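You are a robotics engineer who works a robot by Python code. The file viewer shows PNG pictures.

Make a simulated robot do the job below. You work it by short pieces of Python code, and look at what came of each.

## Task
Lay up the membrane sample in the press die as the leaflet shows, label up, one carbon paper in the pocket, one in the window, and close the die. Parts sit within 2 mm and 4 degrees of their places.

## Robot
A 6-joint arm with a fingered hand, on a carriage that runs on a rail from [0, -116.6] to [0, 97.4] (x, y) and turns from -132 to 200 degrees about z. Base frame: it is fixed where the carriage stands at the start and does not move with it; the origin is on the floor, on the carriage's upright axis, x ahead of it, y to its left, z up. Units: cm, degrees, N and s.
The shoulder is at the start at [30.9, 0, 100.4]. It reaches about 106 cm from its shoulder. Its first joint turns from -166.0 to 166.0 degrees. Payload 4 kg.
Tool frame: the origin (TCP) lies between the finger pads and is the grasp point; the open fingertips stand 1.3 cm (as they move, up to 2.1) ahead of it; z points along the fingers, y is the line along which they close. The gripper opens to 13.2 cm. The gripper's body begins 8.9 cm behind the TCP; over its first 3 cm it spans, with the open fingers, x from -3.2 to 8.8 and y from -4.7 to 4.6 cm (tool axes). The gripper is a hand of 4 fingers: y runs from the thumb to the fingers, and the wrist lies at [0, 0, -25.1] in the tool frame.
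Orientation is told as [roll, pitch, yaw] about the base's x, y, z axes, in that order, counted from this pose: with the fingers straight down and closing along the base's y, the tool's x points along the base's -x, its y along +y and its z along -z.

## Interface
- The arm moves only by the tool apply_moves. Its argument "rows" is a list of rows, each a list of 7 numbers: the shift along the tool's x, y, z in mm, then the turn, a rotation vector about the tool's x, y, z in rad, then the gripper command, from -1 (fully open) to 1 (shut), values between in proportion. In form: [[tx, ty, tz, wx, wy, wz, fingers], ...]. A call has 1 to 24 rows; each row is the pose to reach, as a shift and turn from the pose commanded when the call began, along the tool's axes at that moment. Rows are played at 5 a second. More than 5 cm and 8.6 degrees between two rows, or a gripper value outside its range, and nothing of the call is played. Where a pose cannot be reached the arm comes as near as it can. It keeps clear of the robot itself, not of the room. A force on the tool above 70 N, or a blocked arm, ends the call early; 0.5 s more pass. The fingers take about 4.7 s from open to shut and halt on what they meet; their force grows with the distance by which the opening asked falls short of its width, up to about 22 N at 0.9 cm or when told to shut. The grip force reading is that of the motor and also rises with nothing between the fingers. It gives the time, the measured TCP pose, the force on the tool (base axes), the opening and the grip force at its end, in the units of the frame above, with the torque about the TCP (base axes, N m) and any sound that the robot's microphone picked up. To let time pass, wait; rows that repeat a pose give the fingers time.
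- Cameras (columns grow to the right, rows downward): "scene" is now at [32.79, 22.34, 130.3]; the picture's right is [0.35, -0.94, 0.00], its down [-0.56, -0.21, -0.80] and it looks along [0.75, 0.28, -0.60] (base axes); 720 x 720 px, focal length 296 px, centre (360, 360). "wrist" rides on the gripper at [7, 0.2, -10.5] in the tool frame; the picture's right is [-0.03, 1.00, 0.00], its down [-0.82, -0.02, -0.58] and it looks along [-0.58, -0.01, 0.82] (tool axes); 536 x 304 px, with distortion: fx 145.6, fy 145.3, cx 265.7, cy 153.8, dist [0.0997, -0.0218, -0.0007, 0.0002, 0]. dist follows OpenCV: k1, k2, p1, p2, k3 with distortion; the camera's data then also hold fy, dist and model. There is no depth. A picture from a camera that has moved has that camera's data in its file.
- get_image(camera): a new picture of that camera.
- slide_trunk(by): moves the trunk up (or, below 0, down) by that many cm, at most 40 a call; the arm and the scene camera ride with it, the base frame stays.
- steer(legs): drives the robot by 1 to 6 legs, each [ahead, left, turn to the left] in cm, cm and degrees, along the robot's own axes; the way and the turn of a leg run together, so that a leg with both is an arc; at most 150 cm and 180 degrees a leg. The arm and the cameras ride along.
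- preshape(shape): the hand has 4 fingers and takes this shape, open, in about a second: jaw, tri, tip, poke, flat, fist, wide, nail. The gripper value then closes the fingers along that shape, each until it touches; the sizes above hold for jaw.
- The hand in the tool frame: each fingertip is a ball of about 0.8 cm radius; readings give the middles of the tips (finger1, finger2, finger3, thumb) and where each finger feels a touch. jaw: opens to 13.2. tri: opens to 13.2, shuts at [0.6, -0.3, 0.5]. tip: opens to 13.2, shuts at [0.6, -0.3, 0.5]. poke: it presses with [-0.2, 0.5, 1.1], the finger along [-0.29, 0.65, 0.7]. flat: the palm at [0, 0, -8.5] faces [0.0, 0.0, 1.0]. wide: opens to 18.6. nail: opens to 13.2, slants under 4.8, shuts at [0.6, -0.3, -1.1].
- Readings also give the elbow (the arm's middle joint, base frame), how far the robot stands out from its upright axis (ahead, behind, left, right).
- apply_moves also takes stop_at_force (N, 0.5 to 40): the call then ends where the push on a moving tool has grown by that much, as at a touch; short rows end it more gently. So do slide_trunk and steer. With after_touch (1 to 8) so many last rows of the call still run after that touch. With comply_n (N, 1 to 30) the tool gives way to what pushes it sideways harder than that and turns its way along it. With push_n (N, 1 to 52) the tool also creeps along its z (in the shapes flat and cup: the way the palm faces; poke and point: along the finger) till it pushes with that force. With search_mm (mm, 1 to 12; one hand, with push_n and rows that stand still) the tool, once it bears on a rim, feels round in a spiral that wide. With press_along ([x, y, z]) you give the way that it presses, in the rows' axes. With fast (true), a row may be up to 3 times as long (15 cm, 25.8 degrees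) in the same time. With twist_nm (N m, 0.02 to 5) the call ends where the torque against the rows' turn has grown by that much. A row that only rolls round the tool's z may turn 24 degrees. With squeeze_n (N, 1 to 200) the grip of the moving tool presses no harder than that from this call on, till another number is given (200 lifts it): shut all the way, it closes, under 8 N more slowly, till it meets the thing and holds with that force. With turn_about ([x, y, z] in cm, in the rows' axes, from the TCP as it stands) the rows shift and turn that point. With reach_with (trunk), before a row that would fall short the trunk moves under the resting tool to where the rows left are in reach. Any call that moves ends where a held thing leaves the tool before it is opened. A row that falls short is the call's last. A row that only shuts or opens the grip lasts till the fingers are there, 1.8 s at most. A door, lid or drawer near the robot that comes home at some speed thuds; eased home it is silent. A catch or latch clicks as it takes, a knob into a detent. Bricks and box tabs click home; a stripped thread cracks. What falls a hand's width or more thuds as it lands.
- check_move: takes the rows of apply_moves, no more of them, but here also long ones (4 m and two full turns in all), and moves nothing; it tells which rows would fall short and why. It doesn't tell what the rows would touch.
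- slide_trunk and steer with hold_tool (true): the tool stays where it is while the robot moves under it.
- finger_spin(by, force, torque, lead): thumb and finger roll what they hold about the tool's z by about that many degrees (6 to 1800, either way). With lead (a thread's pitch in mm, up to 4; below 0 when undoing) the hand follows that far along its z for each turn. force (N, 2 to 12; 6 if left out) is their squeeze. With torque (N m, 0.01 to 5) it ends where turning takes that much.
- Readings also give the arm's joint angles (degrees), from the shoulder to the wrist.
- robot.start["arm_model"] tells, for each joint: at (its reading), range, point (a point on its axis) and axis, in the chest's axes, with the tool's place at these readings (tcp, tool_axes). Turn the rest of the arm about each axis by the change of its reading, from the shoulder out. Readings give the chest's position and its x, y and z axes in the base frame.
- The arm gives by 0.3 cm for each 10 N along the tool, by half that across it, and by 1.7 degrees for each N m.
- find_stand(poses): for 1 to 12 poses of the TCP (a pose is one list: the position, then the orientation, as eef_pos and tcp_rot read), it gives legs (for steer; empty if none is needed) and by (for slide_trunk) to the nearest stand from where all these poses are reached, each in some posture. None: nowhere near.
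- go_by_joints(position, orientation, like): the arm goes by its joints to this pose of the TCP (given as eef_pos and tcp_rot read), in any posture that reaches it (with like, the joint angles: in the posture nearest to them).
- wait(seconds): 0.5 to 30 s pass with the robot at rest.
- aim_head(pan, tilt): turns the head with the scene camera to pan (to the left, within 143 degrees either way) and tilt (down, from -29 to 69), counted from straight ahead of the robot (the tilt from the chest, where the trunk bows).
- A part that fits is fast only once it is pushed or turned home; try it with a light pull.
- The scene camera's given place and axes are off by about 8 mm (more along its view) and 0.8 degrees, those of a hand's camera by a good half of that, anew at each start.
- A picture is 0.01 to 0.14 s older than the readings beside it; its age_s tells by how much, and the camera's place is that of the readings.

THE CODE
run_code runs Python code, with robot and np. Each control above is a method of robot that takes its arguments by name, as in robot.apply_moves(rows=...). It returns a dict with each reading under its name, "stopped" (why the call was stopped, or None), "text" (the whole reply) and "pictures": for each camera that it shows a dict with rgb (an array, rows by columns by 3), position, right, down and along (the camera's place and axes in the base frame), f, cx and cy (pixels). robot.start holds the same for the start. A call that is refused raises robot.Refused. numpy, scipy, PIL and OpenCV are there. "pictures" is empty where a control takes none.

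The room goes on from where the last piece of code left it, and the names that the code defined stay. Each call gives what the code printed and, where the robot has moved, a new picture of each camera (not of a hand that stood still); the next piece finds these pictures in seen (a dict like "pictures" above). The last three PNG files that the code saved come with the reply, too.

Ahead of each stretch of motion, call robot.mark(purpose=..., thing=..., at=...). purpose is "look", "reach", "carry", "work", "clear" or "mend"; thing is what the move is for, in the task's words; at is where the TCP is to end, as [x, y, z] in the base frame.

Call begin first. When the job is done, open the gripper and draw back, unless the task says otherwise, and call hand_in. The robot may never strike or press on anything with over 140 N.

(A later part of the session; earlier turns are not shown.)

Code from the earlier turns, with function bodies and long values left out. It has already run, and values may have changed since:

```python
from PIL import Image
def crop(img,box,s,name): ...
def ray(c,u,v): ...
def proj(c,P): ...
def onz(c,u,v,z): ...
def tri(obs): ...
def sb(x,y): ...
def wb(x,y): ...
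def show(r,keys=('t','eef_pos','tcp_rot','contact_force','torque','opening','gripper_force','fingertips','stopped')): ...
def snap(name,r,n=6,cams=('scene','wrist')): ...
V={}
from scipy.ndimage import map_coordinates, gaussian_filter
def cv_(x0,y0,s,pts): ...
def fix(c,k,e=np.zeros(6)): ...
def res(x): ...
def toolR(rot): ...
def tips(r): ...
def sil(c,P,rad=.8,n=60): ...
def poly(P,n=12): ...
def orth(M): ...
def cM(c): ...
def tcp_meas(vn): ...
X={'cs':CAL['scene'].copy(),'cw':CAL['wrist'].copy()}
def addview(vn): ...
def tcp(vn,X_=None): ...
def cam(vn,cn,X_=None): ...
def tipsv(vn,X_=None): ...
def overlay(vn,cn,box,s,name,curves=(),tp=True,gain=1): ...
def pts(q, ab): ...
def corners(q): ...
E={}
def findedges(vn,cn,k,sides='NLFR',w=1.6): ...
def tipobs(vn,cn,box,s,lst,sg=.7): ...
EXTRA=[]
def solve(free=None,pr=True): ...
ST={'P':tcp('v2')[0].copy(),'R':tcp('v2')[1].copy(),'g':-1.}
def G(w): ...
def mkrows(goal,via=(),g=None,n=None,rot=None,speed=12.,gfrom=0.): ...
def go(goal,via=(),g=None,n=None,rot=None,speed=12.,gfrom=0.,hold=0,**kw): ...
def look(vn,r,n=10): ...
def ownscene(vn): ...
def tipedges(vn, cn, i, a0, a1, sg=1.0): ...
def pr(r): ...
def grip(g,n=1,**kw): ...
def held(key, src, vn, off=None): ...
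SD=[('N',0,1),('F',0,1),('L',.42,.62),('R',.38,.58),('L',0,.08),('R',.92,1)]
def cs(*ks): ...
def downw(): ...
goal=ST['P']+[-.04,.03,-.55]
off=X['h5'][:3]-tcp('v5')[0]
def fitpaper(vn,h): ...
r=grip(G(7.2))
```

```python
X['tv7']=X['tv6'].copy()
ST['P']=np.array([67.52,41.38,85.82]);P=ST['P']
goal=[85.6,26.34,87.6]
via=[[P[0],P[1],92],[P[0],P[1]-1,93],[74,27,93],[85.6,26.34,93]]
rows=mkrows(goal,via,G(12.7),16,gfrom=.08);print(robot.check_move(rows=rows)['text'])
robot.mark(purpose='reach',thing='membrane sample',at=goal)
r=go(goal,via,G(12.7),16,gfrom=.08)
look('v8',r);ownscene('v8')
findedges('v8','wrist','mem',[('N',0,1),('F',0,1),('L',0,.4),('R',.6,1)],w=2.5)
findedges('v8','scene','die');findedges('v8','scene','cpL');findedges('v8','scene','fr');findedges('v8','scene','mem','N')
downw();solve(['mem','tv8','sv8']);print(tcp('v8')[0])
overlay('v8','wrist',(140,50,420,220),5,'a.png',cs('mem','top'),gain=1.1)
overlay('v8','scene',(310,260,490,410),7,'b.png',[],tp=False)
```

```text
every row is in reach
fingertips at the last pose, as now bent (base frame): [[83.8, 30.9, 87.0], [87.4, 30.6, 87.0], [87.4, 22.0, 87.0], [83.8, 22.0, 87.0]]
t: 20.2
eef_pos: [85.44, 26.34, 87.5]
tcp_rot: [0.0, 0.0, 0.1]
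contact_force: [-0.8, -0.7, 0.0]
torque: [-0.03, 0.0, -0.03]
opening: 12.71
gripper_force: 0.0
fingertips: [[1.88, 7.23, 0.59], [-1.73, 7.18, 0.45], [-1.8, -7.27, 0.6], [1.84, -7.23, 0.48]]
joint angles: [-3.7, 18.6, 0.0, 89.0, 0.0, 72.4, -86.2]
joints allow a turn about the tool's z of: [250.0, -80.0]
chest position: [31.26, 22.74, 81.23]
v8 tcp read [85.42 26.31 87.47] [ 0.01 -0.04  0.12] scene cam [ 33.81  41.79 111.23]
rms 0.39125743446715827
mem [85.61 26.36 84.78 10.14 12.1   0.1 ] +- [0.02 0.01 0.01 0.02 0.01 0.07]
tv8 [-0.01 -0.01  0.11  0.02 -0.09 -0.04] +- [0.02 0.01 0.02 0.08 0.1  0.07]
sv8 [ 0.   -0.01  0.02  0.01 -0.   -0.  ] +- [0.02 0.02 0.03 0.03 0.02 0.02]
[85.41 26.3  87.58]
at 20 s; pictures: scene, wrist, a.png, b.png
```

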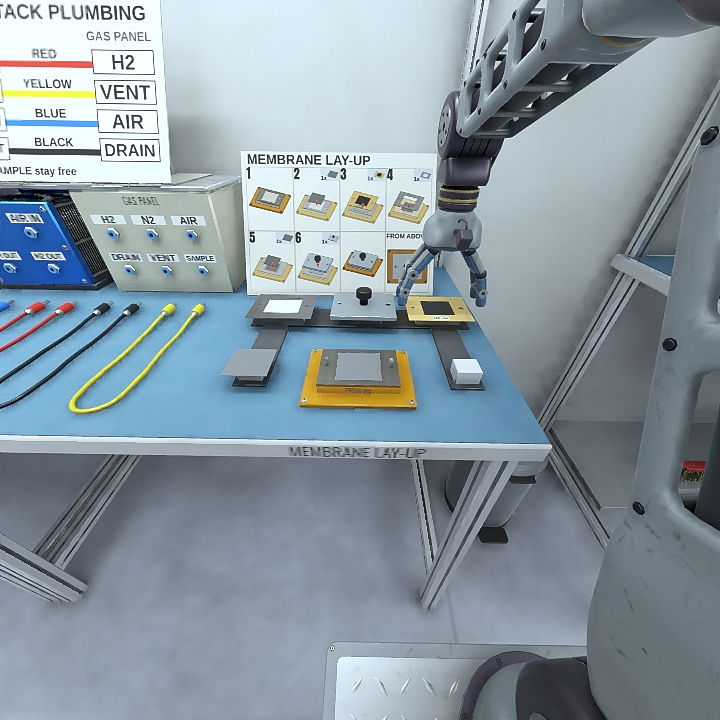

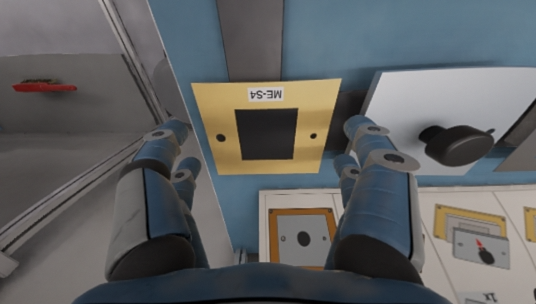

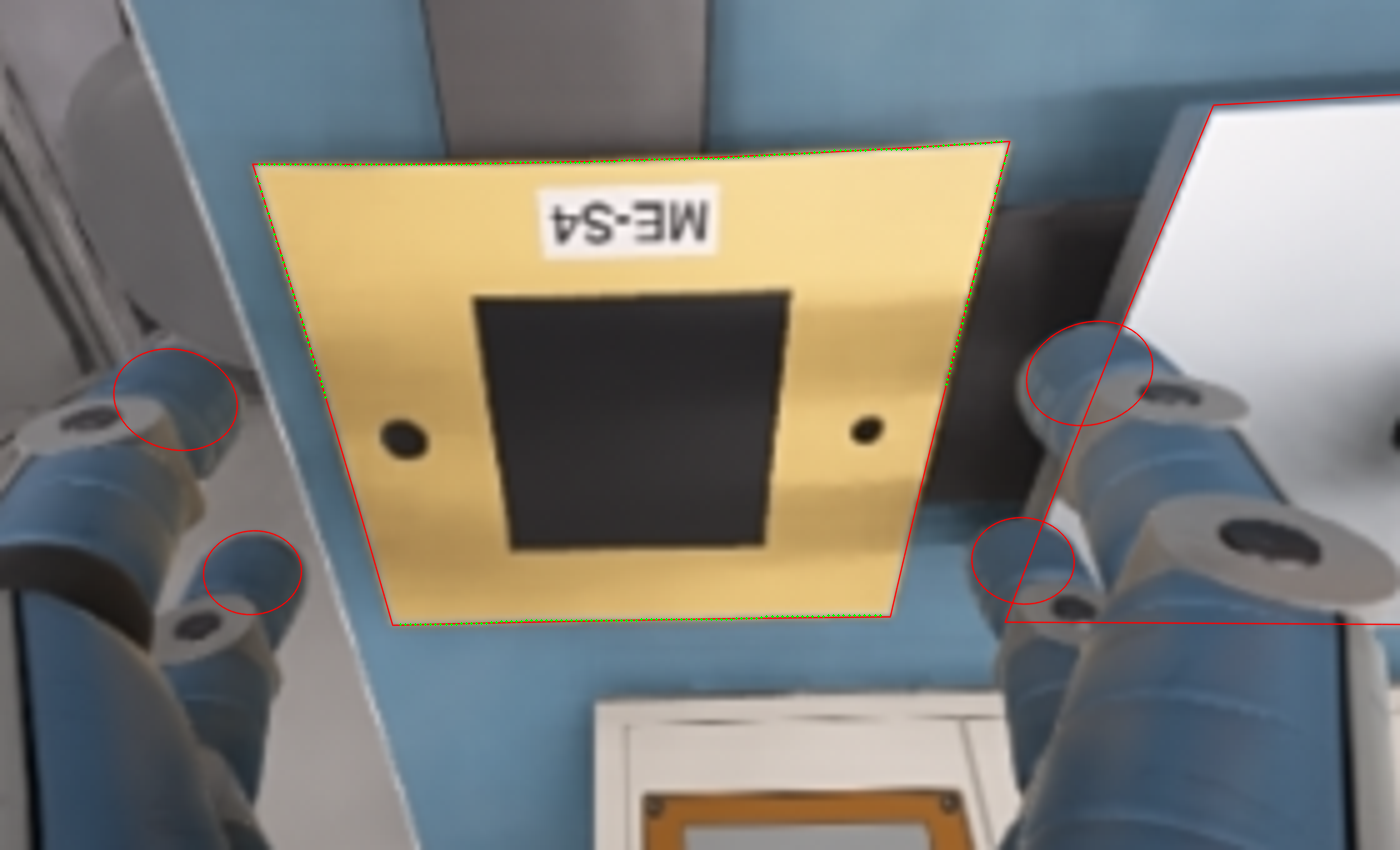

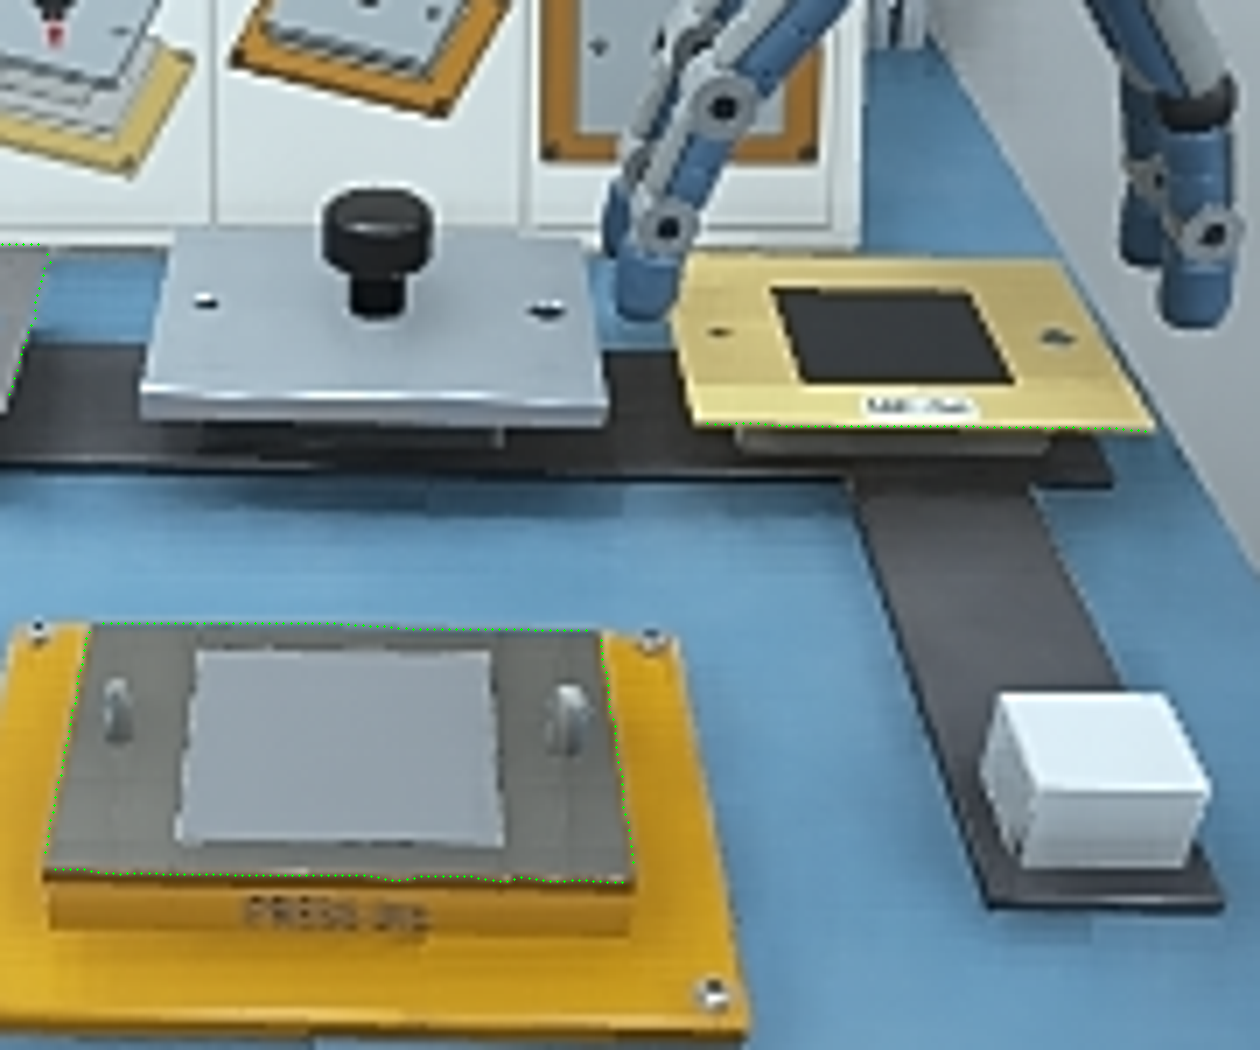

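```python
def rectify(vn,cn,ctr,z,half=(1,1),res=.01):
    c=cam(vn,cn);gx=np.arange(half[0],-half[0]-1e-9,-res);gy=np.arange(half[1],-half[1]-1e-9,-res)
    GX,GY=np.meshgrid(gx+ctr[0],gy+ctr[1],indexing='ij');uv=proj(c,np.c_[GX.ravel(),GY.ravel(),np.full(GX.size,z)])
    im=np.stack([map_coordinates(c['avg'][...,k],[uv[:,1],uv[:,0]],order=3).reshape(GX.shape) for k in range(3)],-1);return im,GX,GY
for sy in(-4.6,4.6):
    im,GX,GY=rectify('v8','wrist',X['mem'][:2]+[0,sy],X['mem'][2]);a=im[...,0];m=a<(a.min()+np.median(a))/2
    print(GX[m].mean()-X['mem'][0],GY[m].mean()-X['mem'][1],2*np.sqrt(m.sum()/np.pi)*.01)
goal=ST['P']+[.19,.05,-2.12]
robot.mark(purpose='reach',thing='membrane sample',at=[85.6,26.35,85.42])
r=go(goal,[ST['P']+[.19,.05,-.5]],n=4,stop_at_force=4)
if not r['stopped']:r=grip(1,squeeze_n=3)
look('v9',r);ownscene('v9')
overlay('v9','wrist',(140,50,420,220),5,'a.png',cs('mem','top'),gain=1.1)
```

```text
-0.035262005318315914 -4.724246832473021 0.9022095327301689
-0.028225045372039403 4.715981851179674 0.5922647166382085
t: 22.1
eef_pos: [85.7, 26.32, 85.53]
tcp_rot: [0.0, -0.1, 0.1]
contact_force: [-0.9, -0.7, -0.5]
torque: [0.01, -0.03, 0.01]
opening: 12.71
gripper_force: 0.1
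fingertips: [[1.88, 7.23, 0.59], [-1.73, 7.18, 0.45], [-1.8, -7.27, 0.6], [1.84, -7.23, 0.48]]
joint angles: [-3.7, 19.5, 0.0, 90.9, 0.0, 69.6, -86.3]
joints allow a turn about the tool's z of: [250.0, -80.0]
chest position: [31.26, 22.74, 81.23]
t: 23.3
eef_pos: [85.7, 26.33, 85.54]
tcp_rot: [0.0, -0.1, 0.1]
contact_force: [0.2, 0.3, -1.1]
mean force: [-0.09, 0.12, 0.08]
torque: [0.02, 0.02, 0.04]
opening: 11.94
gripper_force: 2.9
fingertips: [[1.74, 6.69, 0.54], [-1.8, 6.61, 0.58], [-1.88, -6.73, 0.59], [1.81, -6.74, 0.59]]
touch: [[1.72, 6.05, 0.44], [-1.8, 6.0, 0.47], [-1.84, -6.01, 0.57], [1.77, -6.03, 0.6]]
chest position: [31.26, 22.74, 81.23]
v9 tcp read [85.73 26.3  85.47] [ 0.01 -0.1   0.1 ] scene cam [ 33.81  41.79 111.23]
at 23 s; pictures: scene, wrist, a.png
```

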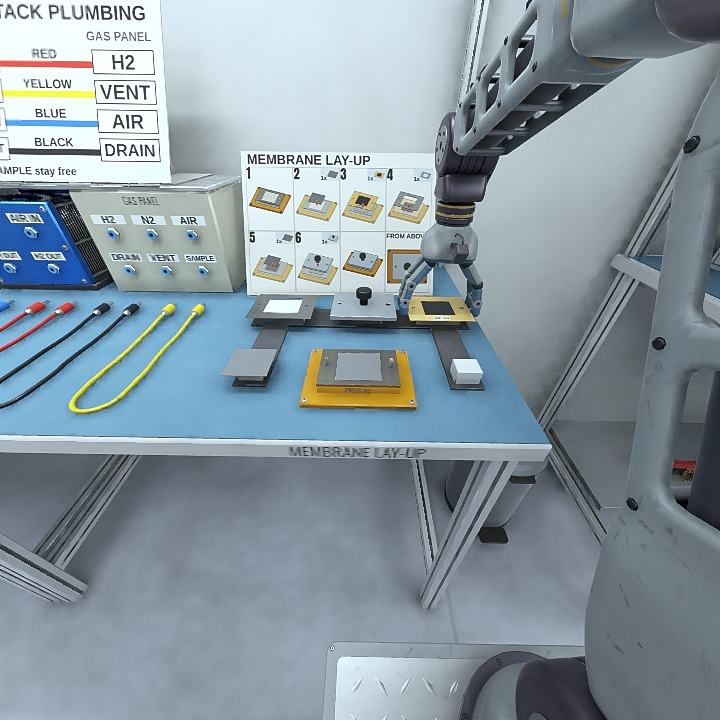

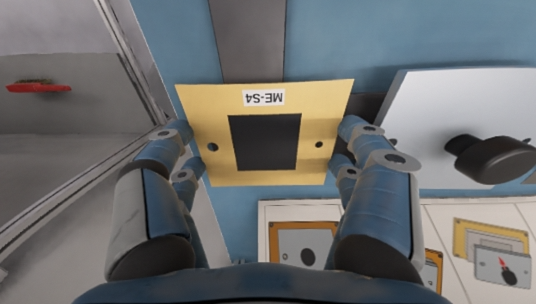

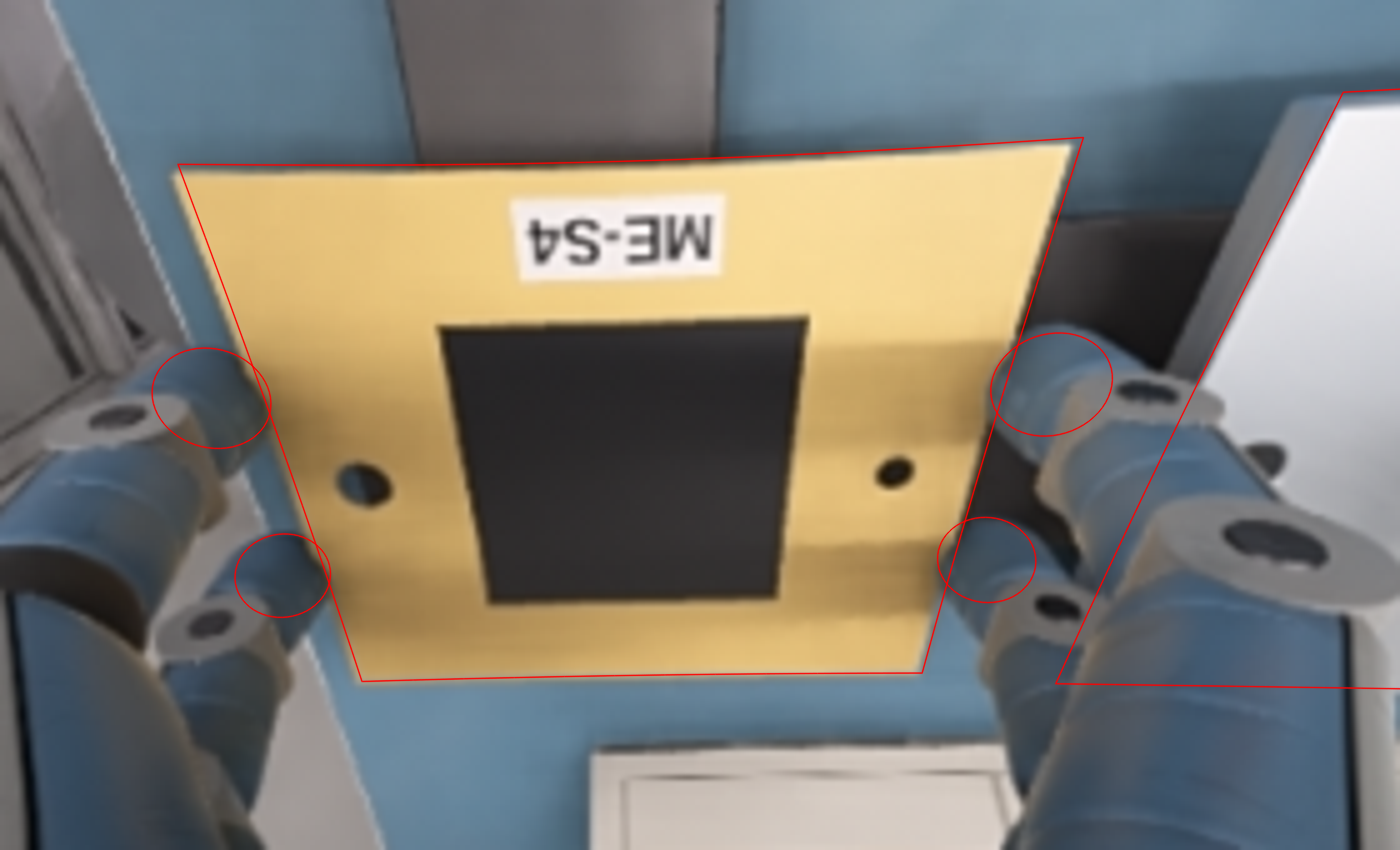

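```python
SM=[('N',0,1),('F',0,1),('L',0,.22),('R',.78,1),('L',.46,.58),('R',.42,.54),('L',.82,1),('R',0,.18)]
held('m9','mem','v9');findedges('v9','wrist','m9',SM,w=3);solve(['m9'],pr=False);findedges('v9','wrist','m9',SM);downw();solve(['m9'])
off=X['m9'][:3]-tcp('v9')[0];print(off)
ST['P']=np.array([85.6,26.35,85.45]);P=ST['P']
goal=np.r_[X['die'][:2]-off[:2],86.75];print(goal)
via=[[P[0],P[1],91],[81,P[1],92],[goal[0],36,92],[goal[0],goal[1],91]]
robot.mark(purpose='carry',thing='membrane sample',at=[float(a) for a in goal])
r=go(goal,via,n=16)
look('v10',r);ownscene('v10');held('m10','mem','v10',off)
overlay('v10','wrist',(140,40,400,210),5.5,'a.png',cs('m10'),gain=1.1,tp=False)
overlay('v10','scene',(290,310,430,420),9,'b.png',cs('m10'),tp=False)
```

```text
rms 0.38415508321026093
m9 [85.67 26.25 84.8  10.14 12.1   0.22 -0.06  0.18] +- [0.01 0.01 0.01 0.   0.   0.06 0.21 0.09]
[-0.06 -0.05 -0.67]
[67.64 41.38 86.75]
t: 27.0
eef_pos: [67.91, 41.48, 86.78]
tcp_rot: [0.0, -0.1, 0.1]
contact_force: [0.0, -0.5, -0.8]
torque: [0.0, 0.03, 0.01]
opening: 11.88
gripper_force: 3.1
fingertips: [[1.74, 6.69, 0.54], [-1.8, 6.61, 0.58], [-1.79, -6.65, 0.54], [1.81, -6.74, 0.59]]
touch: [[1.8, 6.04, 0.58], [-1.81, 5.97, 0.48], [-1.82, -5.95, 0.48], [1.87, -5.99, 0.45]]
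joint angles: [-27.0, 1.5, 0.0, 112.7, 0.0, 65.9, -63.0]
joints allow a turn about the tool's z of: [230.0, -110.0]
chest position: [31.26, 22.74, 81.23]
v10 tcp read [67.88 41.44 86.72] [ 0.02 -0.12  0.1 ] scene cam [ 33.81  41.79 111.23]
at 27 s; pictures: scene, wrist, a.png, b.png
```

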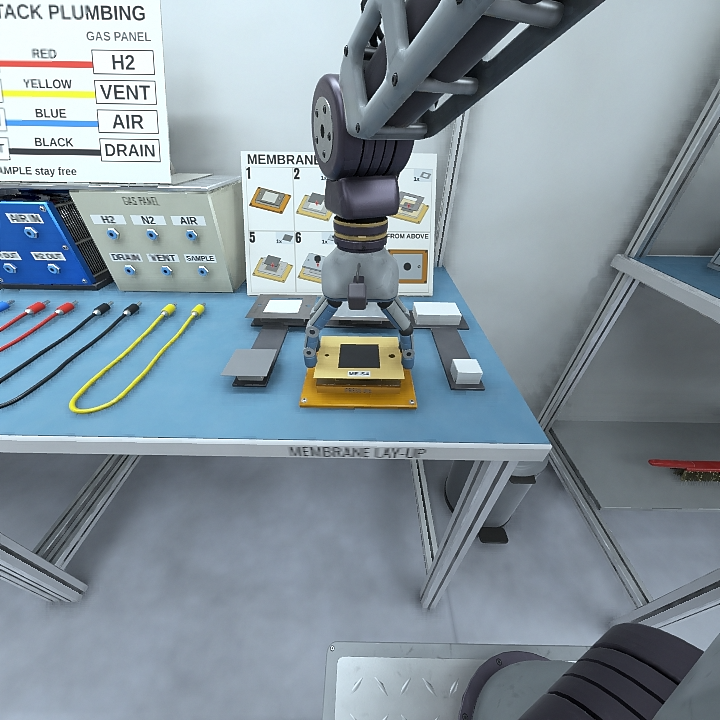

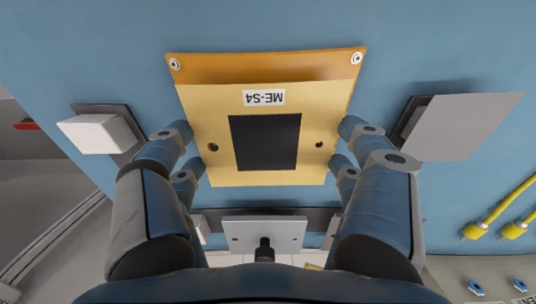

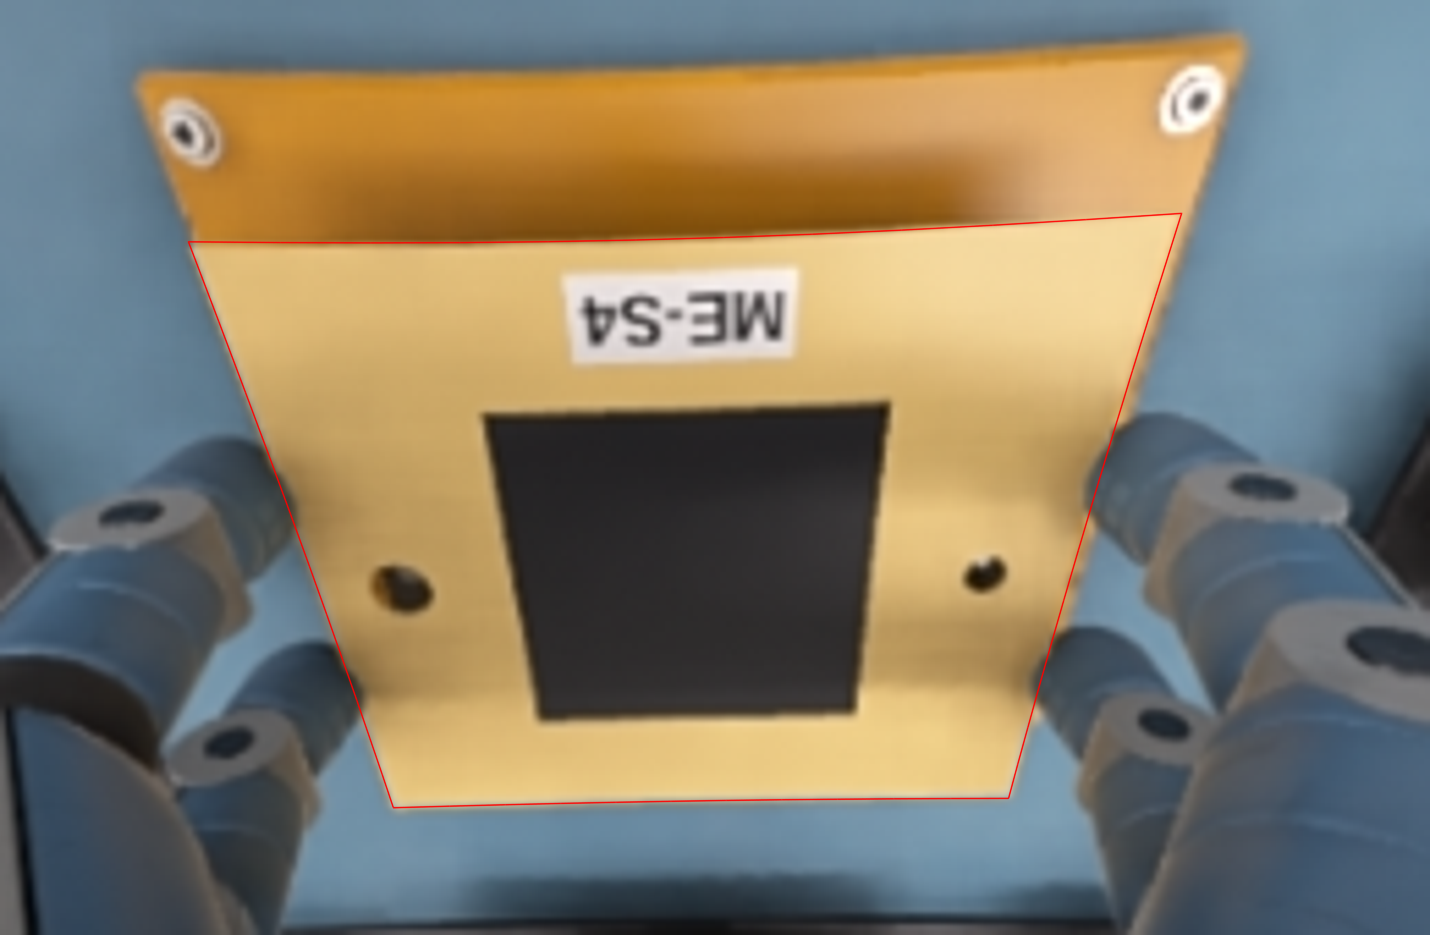

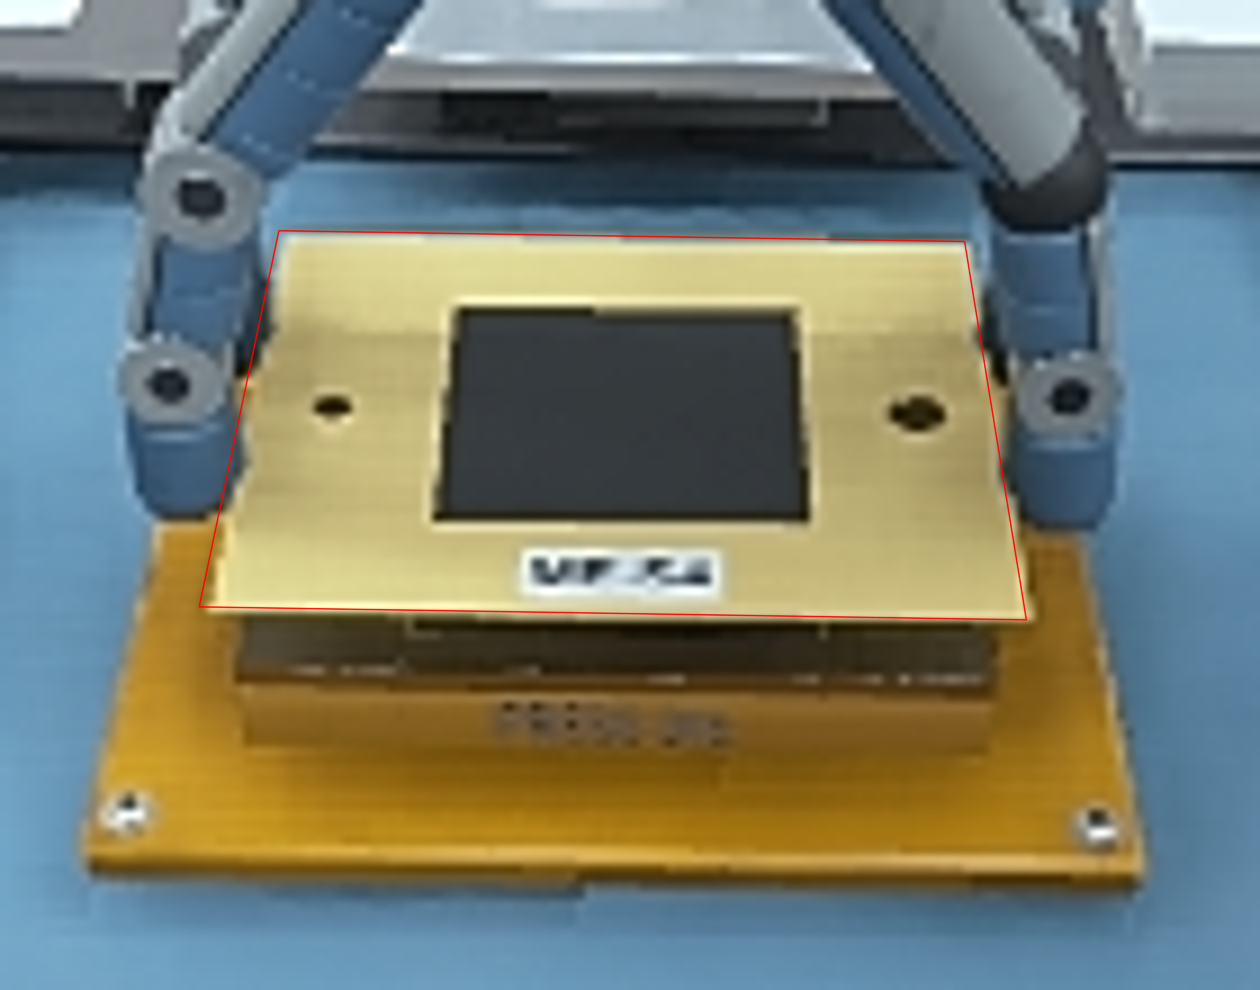

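```python
def blob(vn,cn,uv,rad=2.2):
    a=V[vn][cn]['avg'][...,2]*.5+V[vn][cn]['avg'][...,0]*.5;u,v=np.round(uv).astype(int)
    g=gaussian_filter(a,.9)-gaussian_filter(a,2.6);s=g[v-3:v+4,u-3:u+4];j,i=np.unravel_index(s.argmin(),s.shape);u+=i-3;v+=j-3
    return np.array([u+.5*(g[v,u-1]-g[v,u+1])/(g[v,u-1]-2*g[v,u]+g[v,u+1]),v+.5*(g[v-1,u]-g[v+1,u])/(g[v-1,u]-2*g[v,u]+g[v+1,u])])
PT={}
for vn,a,b in(('v5',(173,68),(359,62)),('v6',(170,70),(361,64)),('v10',(173,64),(357,58))):
    PT[vn,'kR']=blob(vn,'wrist',np.array(a));PT[vn,'kL']=blob(vn,'wrist',np.array(b))
print(PT)
X['kR']=onz(cam('v5','wrist'),*PT['v5','kR'],82.6);X['kL']=onz(cam('v5','wrist'),*PT['v5','kL'],82.6)
for k,uv in(('kR',(290+1100/9-.5,310+822/9-.5)),('kL',(290+129/9-.5,310+805/9-.5))):
    X[k]=tri([(cam('v5','wrist'),*PT['v5',k]),(cam('v10','scene'),*uv)])[0];print(k,X[k])
KZ=(X['kR'][2]+X['kL'][2])/2
def fpt(Y):return np.concatenate([(proj(cam(vn,'wrist',Y),Y[k])[0]-uv)/.2 for (vn,k),uv in PT.items()]+[[(Y['kR'][2]-KZ)/.1,(Y['kL'][2]-KZ)/.1]])
EXTRA.append(fpt)
def fitsheet(vn,h,others=('cpL',)):
    for k in('kR','kL'):PT[vn,k]=blob(vn,'wrist',proj(cam(vn,'wrist'),X[k])[0])
    for it in range(2):
        findedges(vn,'wrist',h,SM,w=2.5 if it==0 else 1.6);findedges(vn,'wrist','top','LR',w=2)
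        findedges(vn,'scene',h,[('N',0,1),('F',0,1),('L',0,.25),('R',.75,1),('L',.8,1),('R',0,.2)]);findedges(vn,'scene','die',[('N',0,1),('L',0,.14),('R',.86,1)])
        for k in others:findedges(vn,'scene',k)
        downw();solve([h,'t'+vn,'s'+vn],pr=it==1)
    print('tcp',tcp(vn)[0],'sheet-tcp',X[h][:3]-tcp(vn)[0],'sheet-die',X[h][:3]-X['die'][:3],X[h][5]-X['die'][5])
sv=PT.pop(('v10','kR')),PT.pop(('v10','kL'));solve(['kR','kL']);print(fpt(X))
fitsheet('v10','m10')
# pins as modelled, drawn on earlier views
def circ(P,r_):t=np.linspace(0,2*np.pi,30);return np.array(P)+np.c_[np.cos(t),np.sin(t),0*t]*r_
D=X['die'][:3];pins=[circ(D+[0,-4.7,0],.35),circ(D+[0,4.7,0],.2),circ(D+[0,-4.7,1.2],.15),circ(D+[0,4.7,1.2],.1)]
overlay('v7','wrist',(200,120,335,170),11,'a.png',pins,gain=1.6,tp=False)
overlay('v8','scene',(315,345,405,380),16,'b.png',pins,gain=1.3,tp=False)
overlay('v3','wrist',(360,105,510,150),10,'c.png',pins,gain=1.1,tp=False)
```

```text
{('v5', 'kR'): array([171.85,  68.28]), ('v5', 'kL'): array([359.42,  62.47]), ('v6', 'kR'): array([168.77,  70.2 ]), ('v6', 'kL'): array([361.28,  64.14]), ('v10', 'kR'): array([172.89,  63.92]), ('v10', 'kL'): array([357.32,  58.  ])}
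kR [61.83 33.98 82.87]
kL [61.81 48.65 82.91]
rms 0.3837148660888751
kR [61.84 33.97 82.89] +- [0.01 0.06 0.1 ]
kL [61.81 48.68 82.88] +- [0.01 0.05 0.1 ]
[ 0.12  0.24 -0.64 -0.36 -0.12 -0.23  0.62  0.36  0.   -0.07]
rms 0.40478755074823297
m10 [67.76 41.31 86.06 10.14 12.1   0.08 -0.19  0.11] +- [0.01 0.01 0.01 0.01 0.01 0.06 0.15 0.09]
tv10 [-0.05 -0.12 -0.05  0.05 -0.14 -0.  ] +- [0.01 0.01 0.01 0.08 0.06 0.04]
sv10 [ 0.02  0.02 -0.01 -0.02  0.01  0.05] +- [0.02 0.02 0.03 0.03 0.02 0.03]
tcp [67.82 41.32 86.67] sheet-tcp [-0.07 -0.   -0.61] sheet-die [ 0.17 -0.02  1.75] 0.062363968588635035
at 27 s; pictures: a.png, b.png, c.png
```

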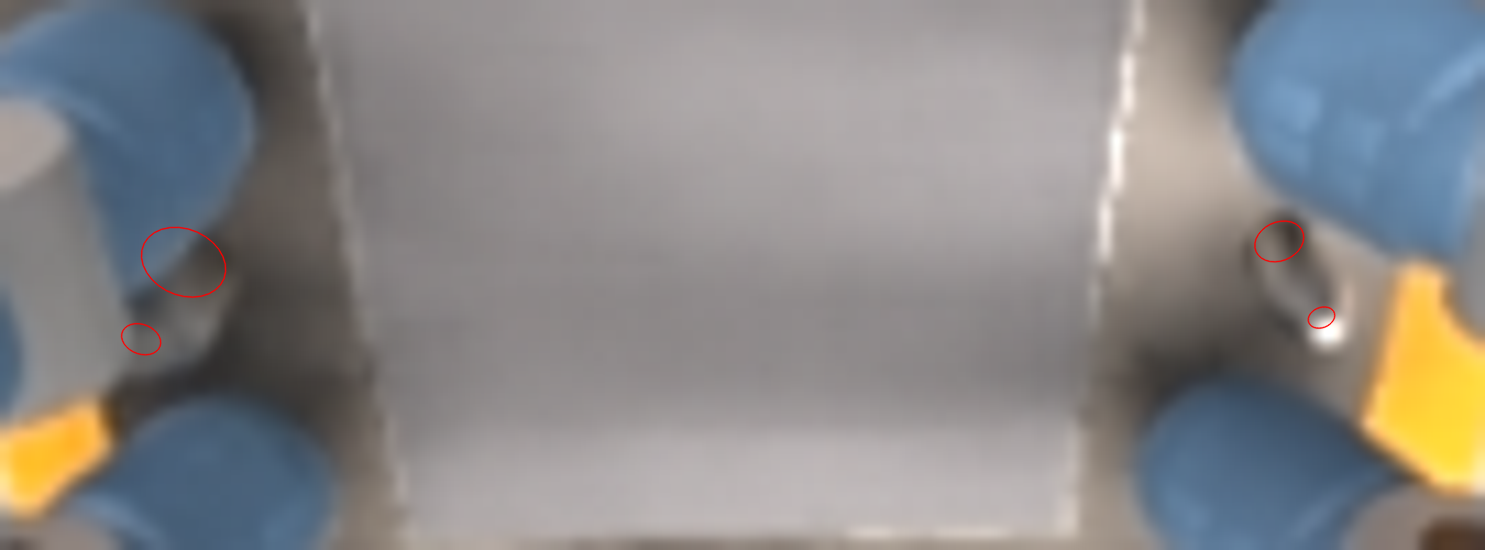

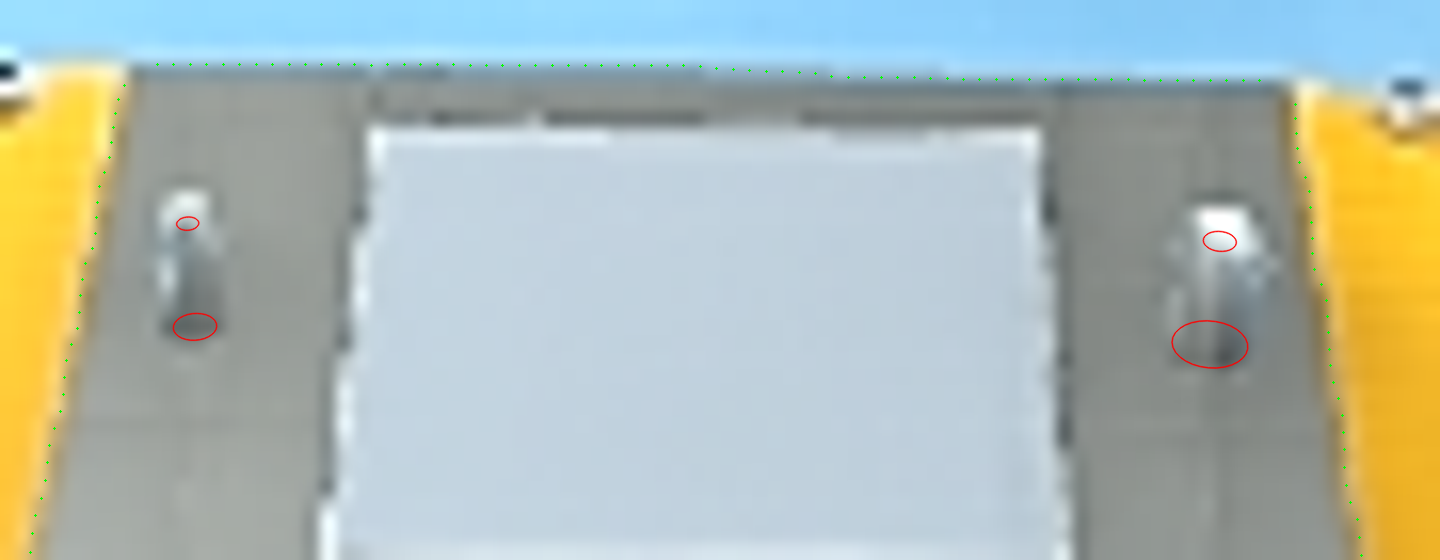

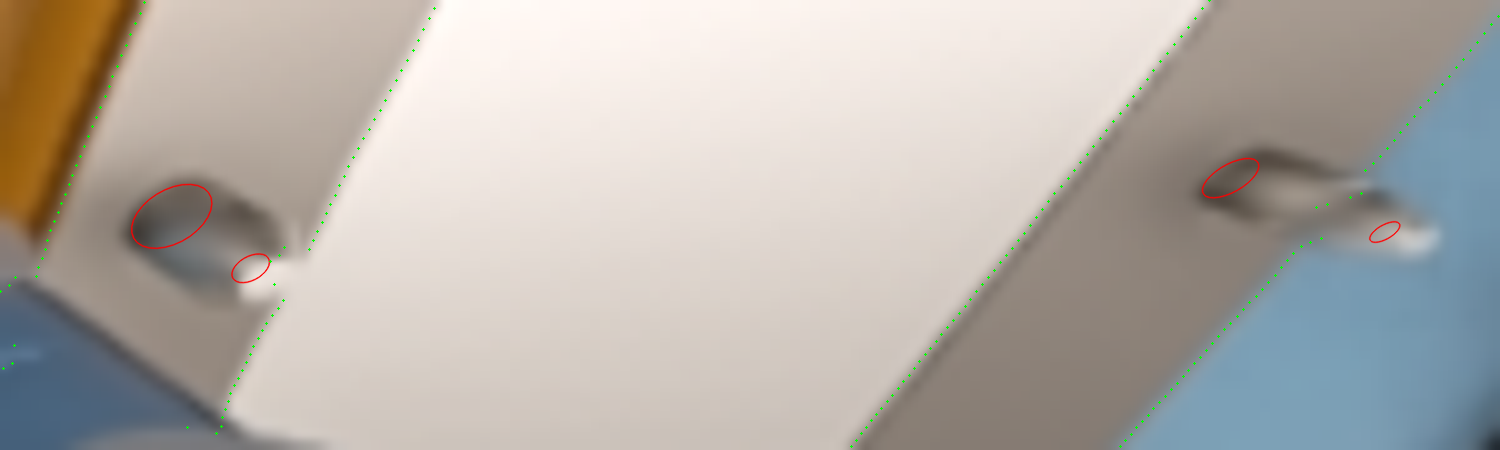

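```python
ST['P']=tcp('v10')[0].copy();P=ST['P']
goal=P+[-.15,.02,-.42]
robot.mark(purpose='carry',thing='membrane sample',at=[float(a) for a in goal])
r=go(goal,[P+[-.15,.02,-.1]],n=3,stop_at_force=3)
off=X['m10'][:3]-tcp('v10')[0]
look('v11',r);ownscene('v11');held('m11','mem','v11',off);fitsheet('v11','m11')
def holes(vn,h,name='a.png'):
    rows=[]
    for cn in('wrist','scene'):
        rows.append(np.concatenate([rectify(vn,cn,X[h][:2]+[0,sy],X[h][2],(1,1),.004)[0] for sy in(4.7,-4.7)],1))
    Image.fromarray(np.clip(np.concatenate(rows)*1.2,0,255).astype(np.uint8)).save(name)
holes('v11','m11')
```

```text
t: 27.9
eef_pos: [67.72, 41.6, 86.37]
tcp_rot: [0.0, -0.1, 0.1]
contact_force: [0.9, 0.7, -0.5]
torque: [0.02, 0.0, -0.01]
opening: 11.88
gripper_force: 3.0
fingertips: [[1.74, 6.69, 0.54], [-1.8, 6.61, 0.58], [-1.79, -6.65, 0.54], [1.81, -6.74, 0.59]]
touch: [[1.82, 6.01, 0.51], [-1.8, 5.95, 0.51], [-1.76, -6.01, 0.5], [1.76, -6.06, 0.55]]
joint angles: [-27.2, 1.6, 0.0, 113.2, 0.0, 65.3, -62.8]
joints allow a turn about the tool's z of: [230.0, -110.0]
chest position: [31.26, 22.74, 81.23]
v11 tcp read [67.69 41.55 86.3 ] [-0.01 -0.06  0.02] scene cam [ 33.81  41.78 111.23]
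rms 0.4389957964243196
m11 [67.6  41.47 85.67 10.13 12.1   0.02 -0.49  0.27] +- [0.01 0.01 0.02 0.01 0.01 0.08 0.15 0.09]
tv11 [-0.   -0.15 -0.09  0.06 -0.48  0.2 ] +- [0.01 0.01 0.02 0.09 0.07 0.05]
sv11 [ 0.02  0.02 -0.   -0.03  0.01  0.06] +- [0.03 0.02 0.03 0.03 0.02 0.03]
tcp [67.69 41.4  86.21] sheet-tcp [-0.09  0.07 -0.54] sheet-die [0.02 0.14 1.36] 0.00029255234372417213
at 28 s; pictures: scene, wrist, a.png
```

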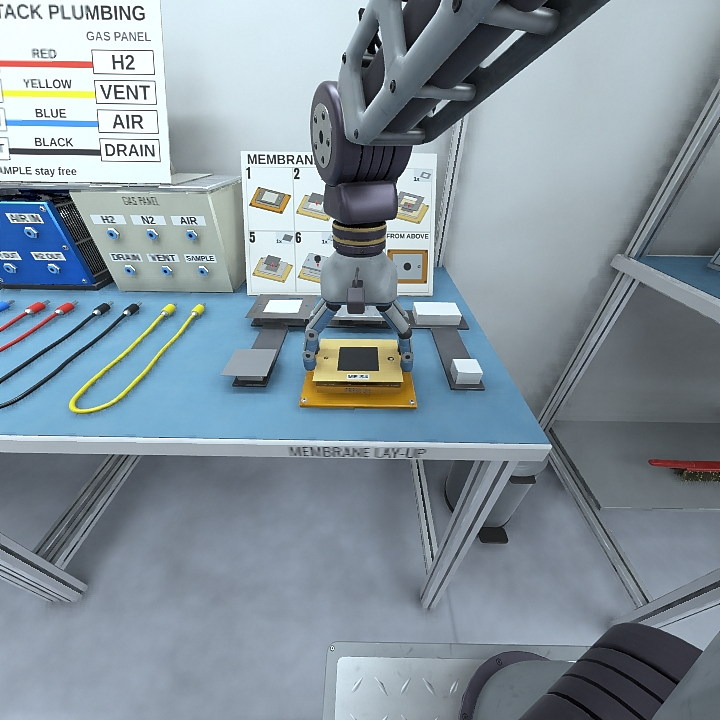

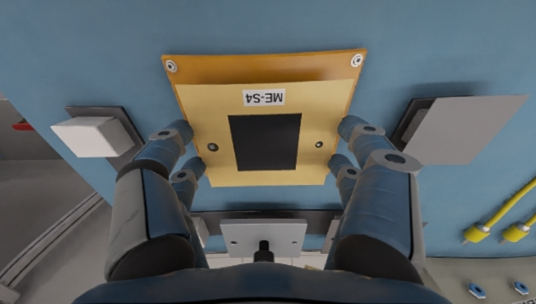

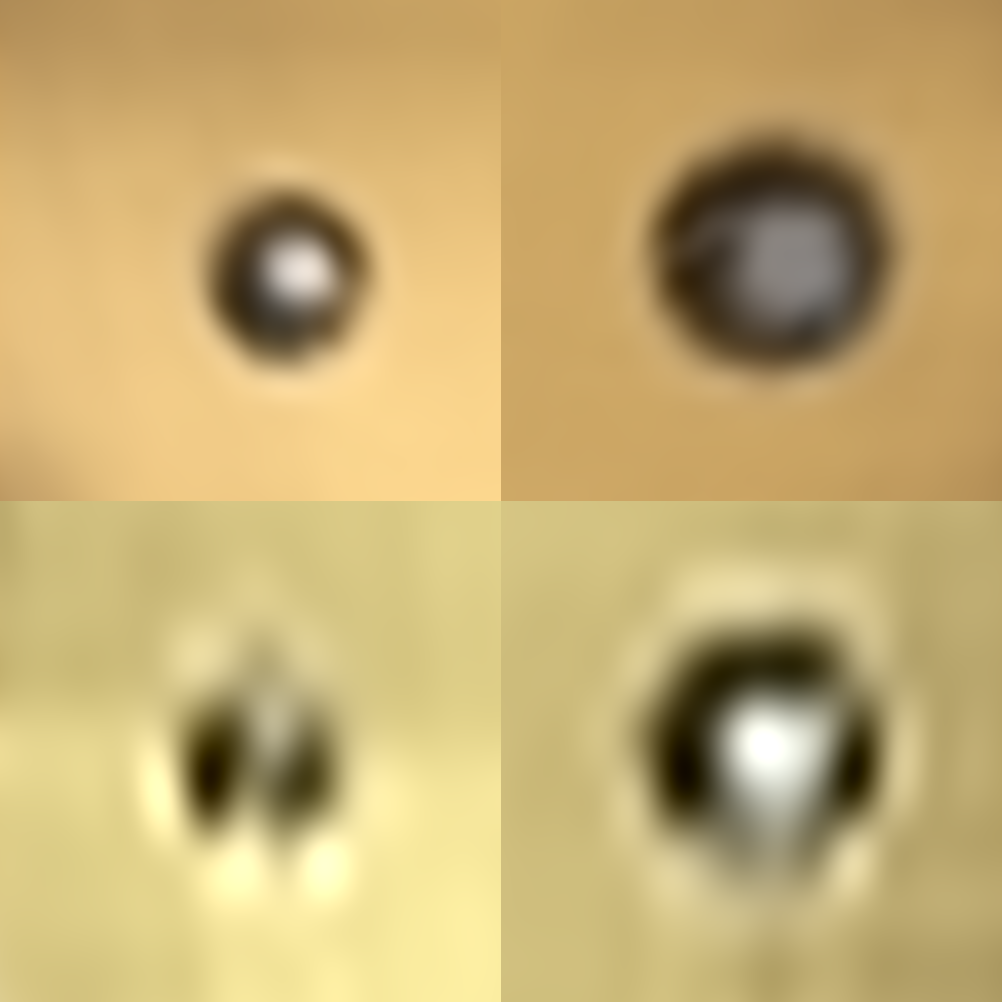

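```python
for k in [k for k in E if k[0]=='v11']:del E[k]
for k in [k for k in PT if k[0]=='v11']:print(PT.pop(k))
ST['P']=np.array([67.67,41.41,86.28]);P=ST['P']
goal=P+[0,-.06,-1.3]
robot.mark(purpose='carry',thing='membrane sample',at=[float(a) for a in goal])
r=go(goal,[P+[0,-.06,-.1]],n=6,stop_at_force=3,hold=1)
look('v12',r);ownscene('v12');held('m12','mem','v12',off);fitsheet('v12','m12')
overlay('v12','wrist',(140,50,400,280),5,'a.png',cs('m12','top'),gain=1.1,tp=False)
overlay('v12','scene',(290,320,430,420),9,'b.png',[],tp=False)
```

```text
[169.38  65.98]
[357.79  59.81]
t: 29.6
eef_pos: [67.69, 41.41, 85.05]
tcp_rot: [0.0, -0.1, 0.1]
contact_force: [-0.7, -0.3, -0.4]
torque: [0.0, 0.01, -0.04]
opening: 11.89
gripper_force: 3.1
fingertips: [[1.74, 6.69, 0.54], [-1.8, 6.61, 0.58], [-1.73, -6.65, 0.66], [1.81, -6.74, 0.59]]
touch: [[1.89, 5.99, 0.43], [-1.83, 6.0, 0.5], [-1.79, -5.98, 0.58], [1.85, -5.98, 0.52]]
joint angles: [-27.1, 2.1, 0.0, 114.7, 0.0, 63.3, -62.8]
joints allow a turn about the tool's z of: [230.0, -110.0]
chest position: [31.26, 22.74, 81.23]
v12 tcp read [67.7  41.44 85.07] [-0.   -0.1   0.08] scene cam [ 33.81  41.79 111.23]
rms 0.41902307766792124
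m12 [67.65 41.4  84.34 10.14 12.1   0.12 -0.23 -0.06] +- [0.01 0.01 0.01 0.01 0.   0.06 0.15 0.09]
tv12 [-0.02 -0.05 -0.04 -0.04 -0.03 -0.05] +- [0.01 0.01 0.01 0.08 0.05 0.04]
sv12 [ 0.05  0.01 -0.01  0.   -0.    0.01] +- [0.03 0.02 0.03 0.03 0.02 0.03]
tcp [67.68 41.39 85.02] sheet-tcp [-0.04  0.01 -0.68] sheet-die [0.06 0.07 0.04] 0.09968127837465729
at 30 s; pictures: scene, wrist, a.png, b.png
```

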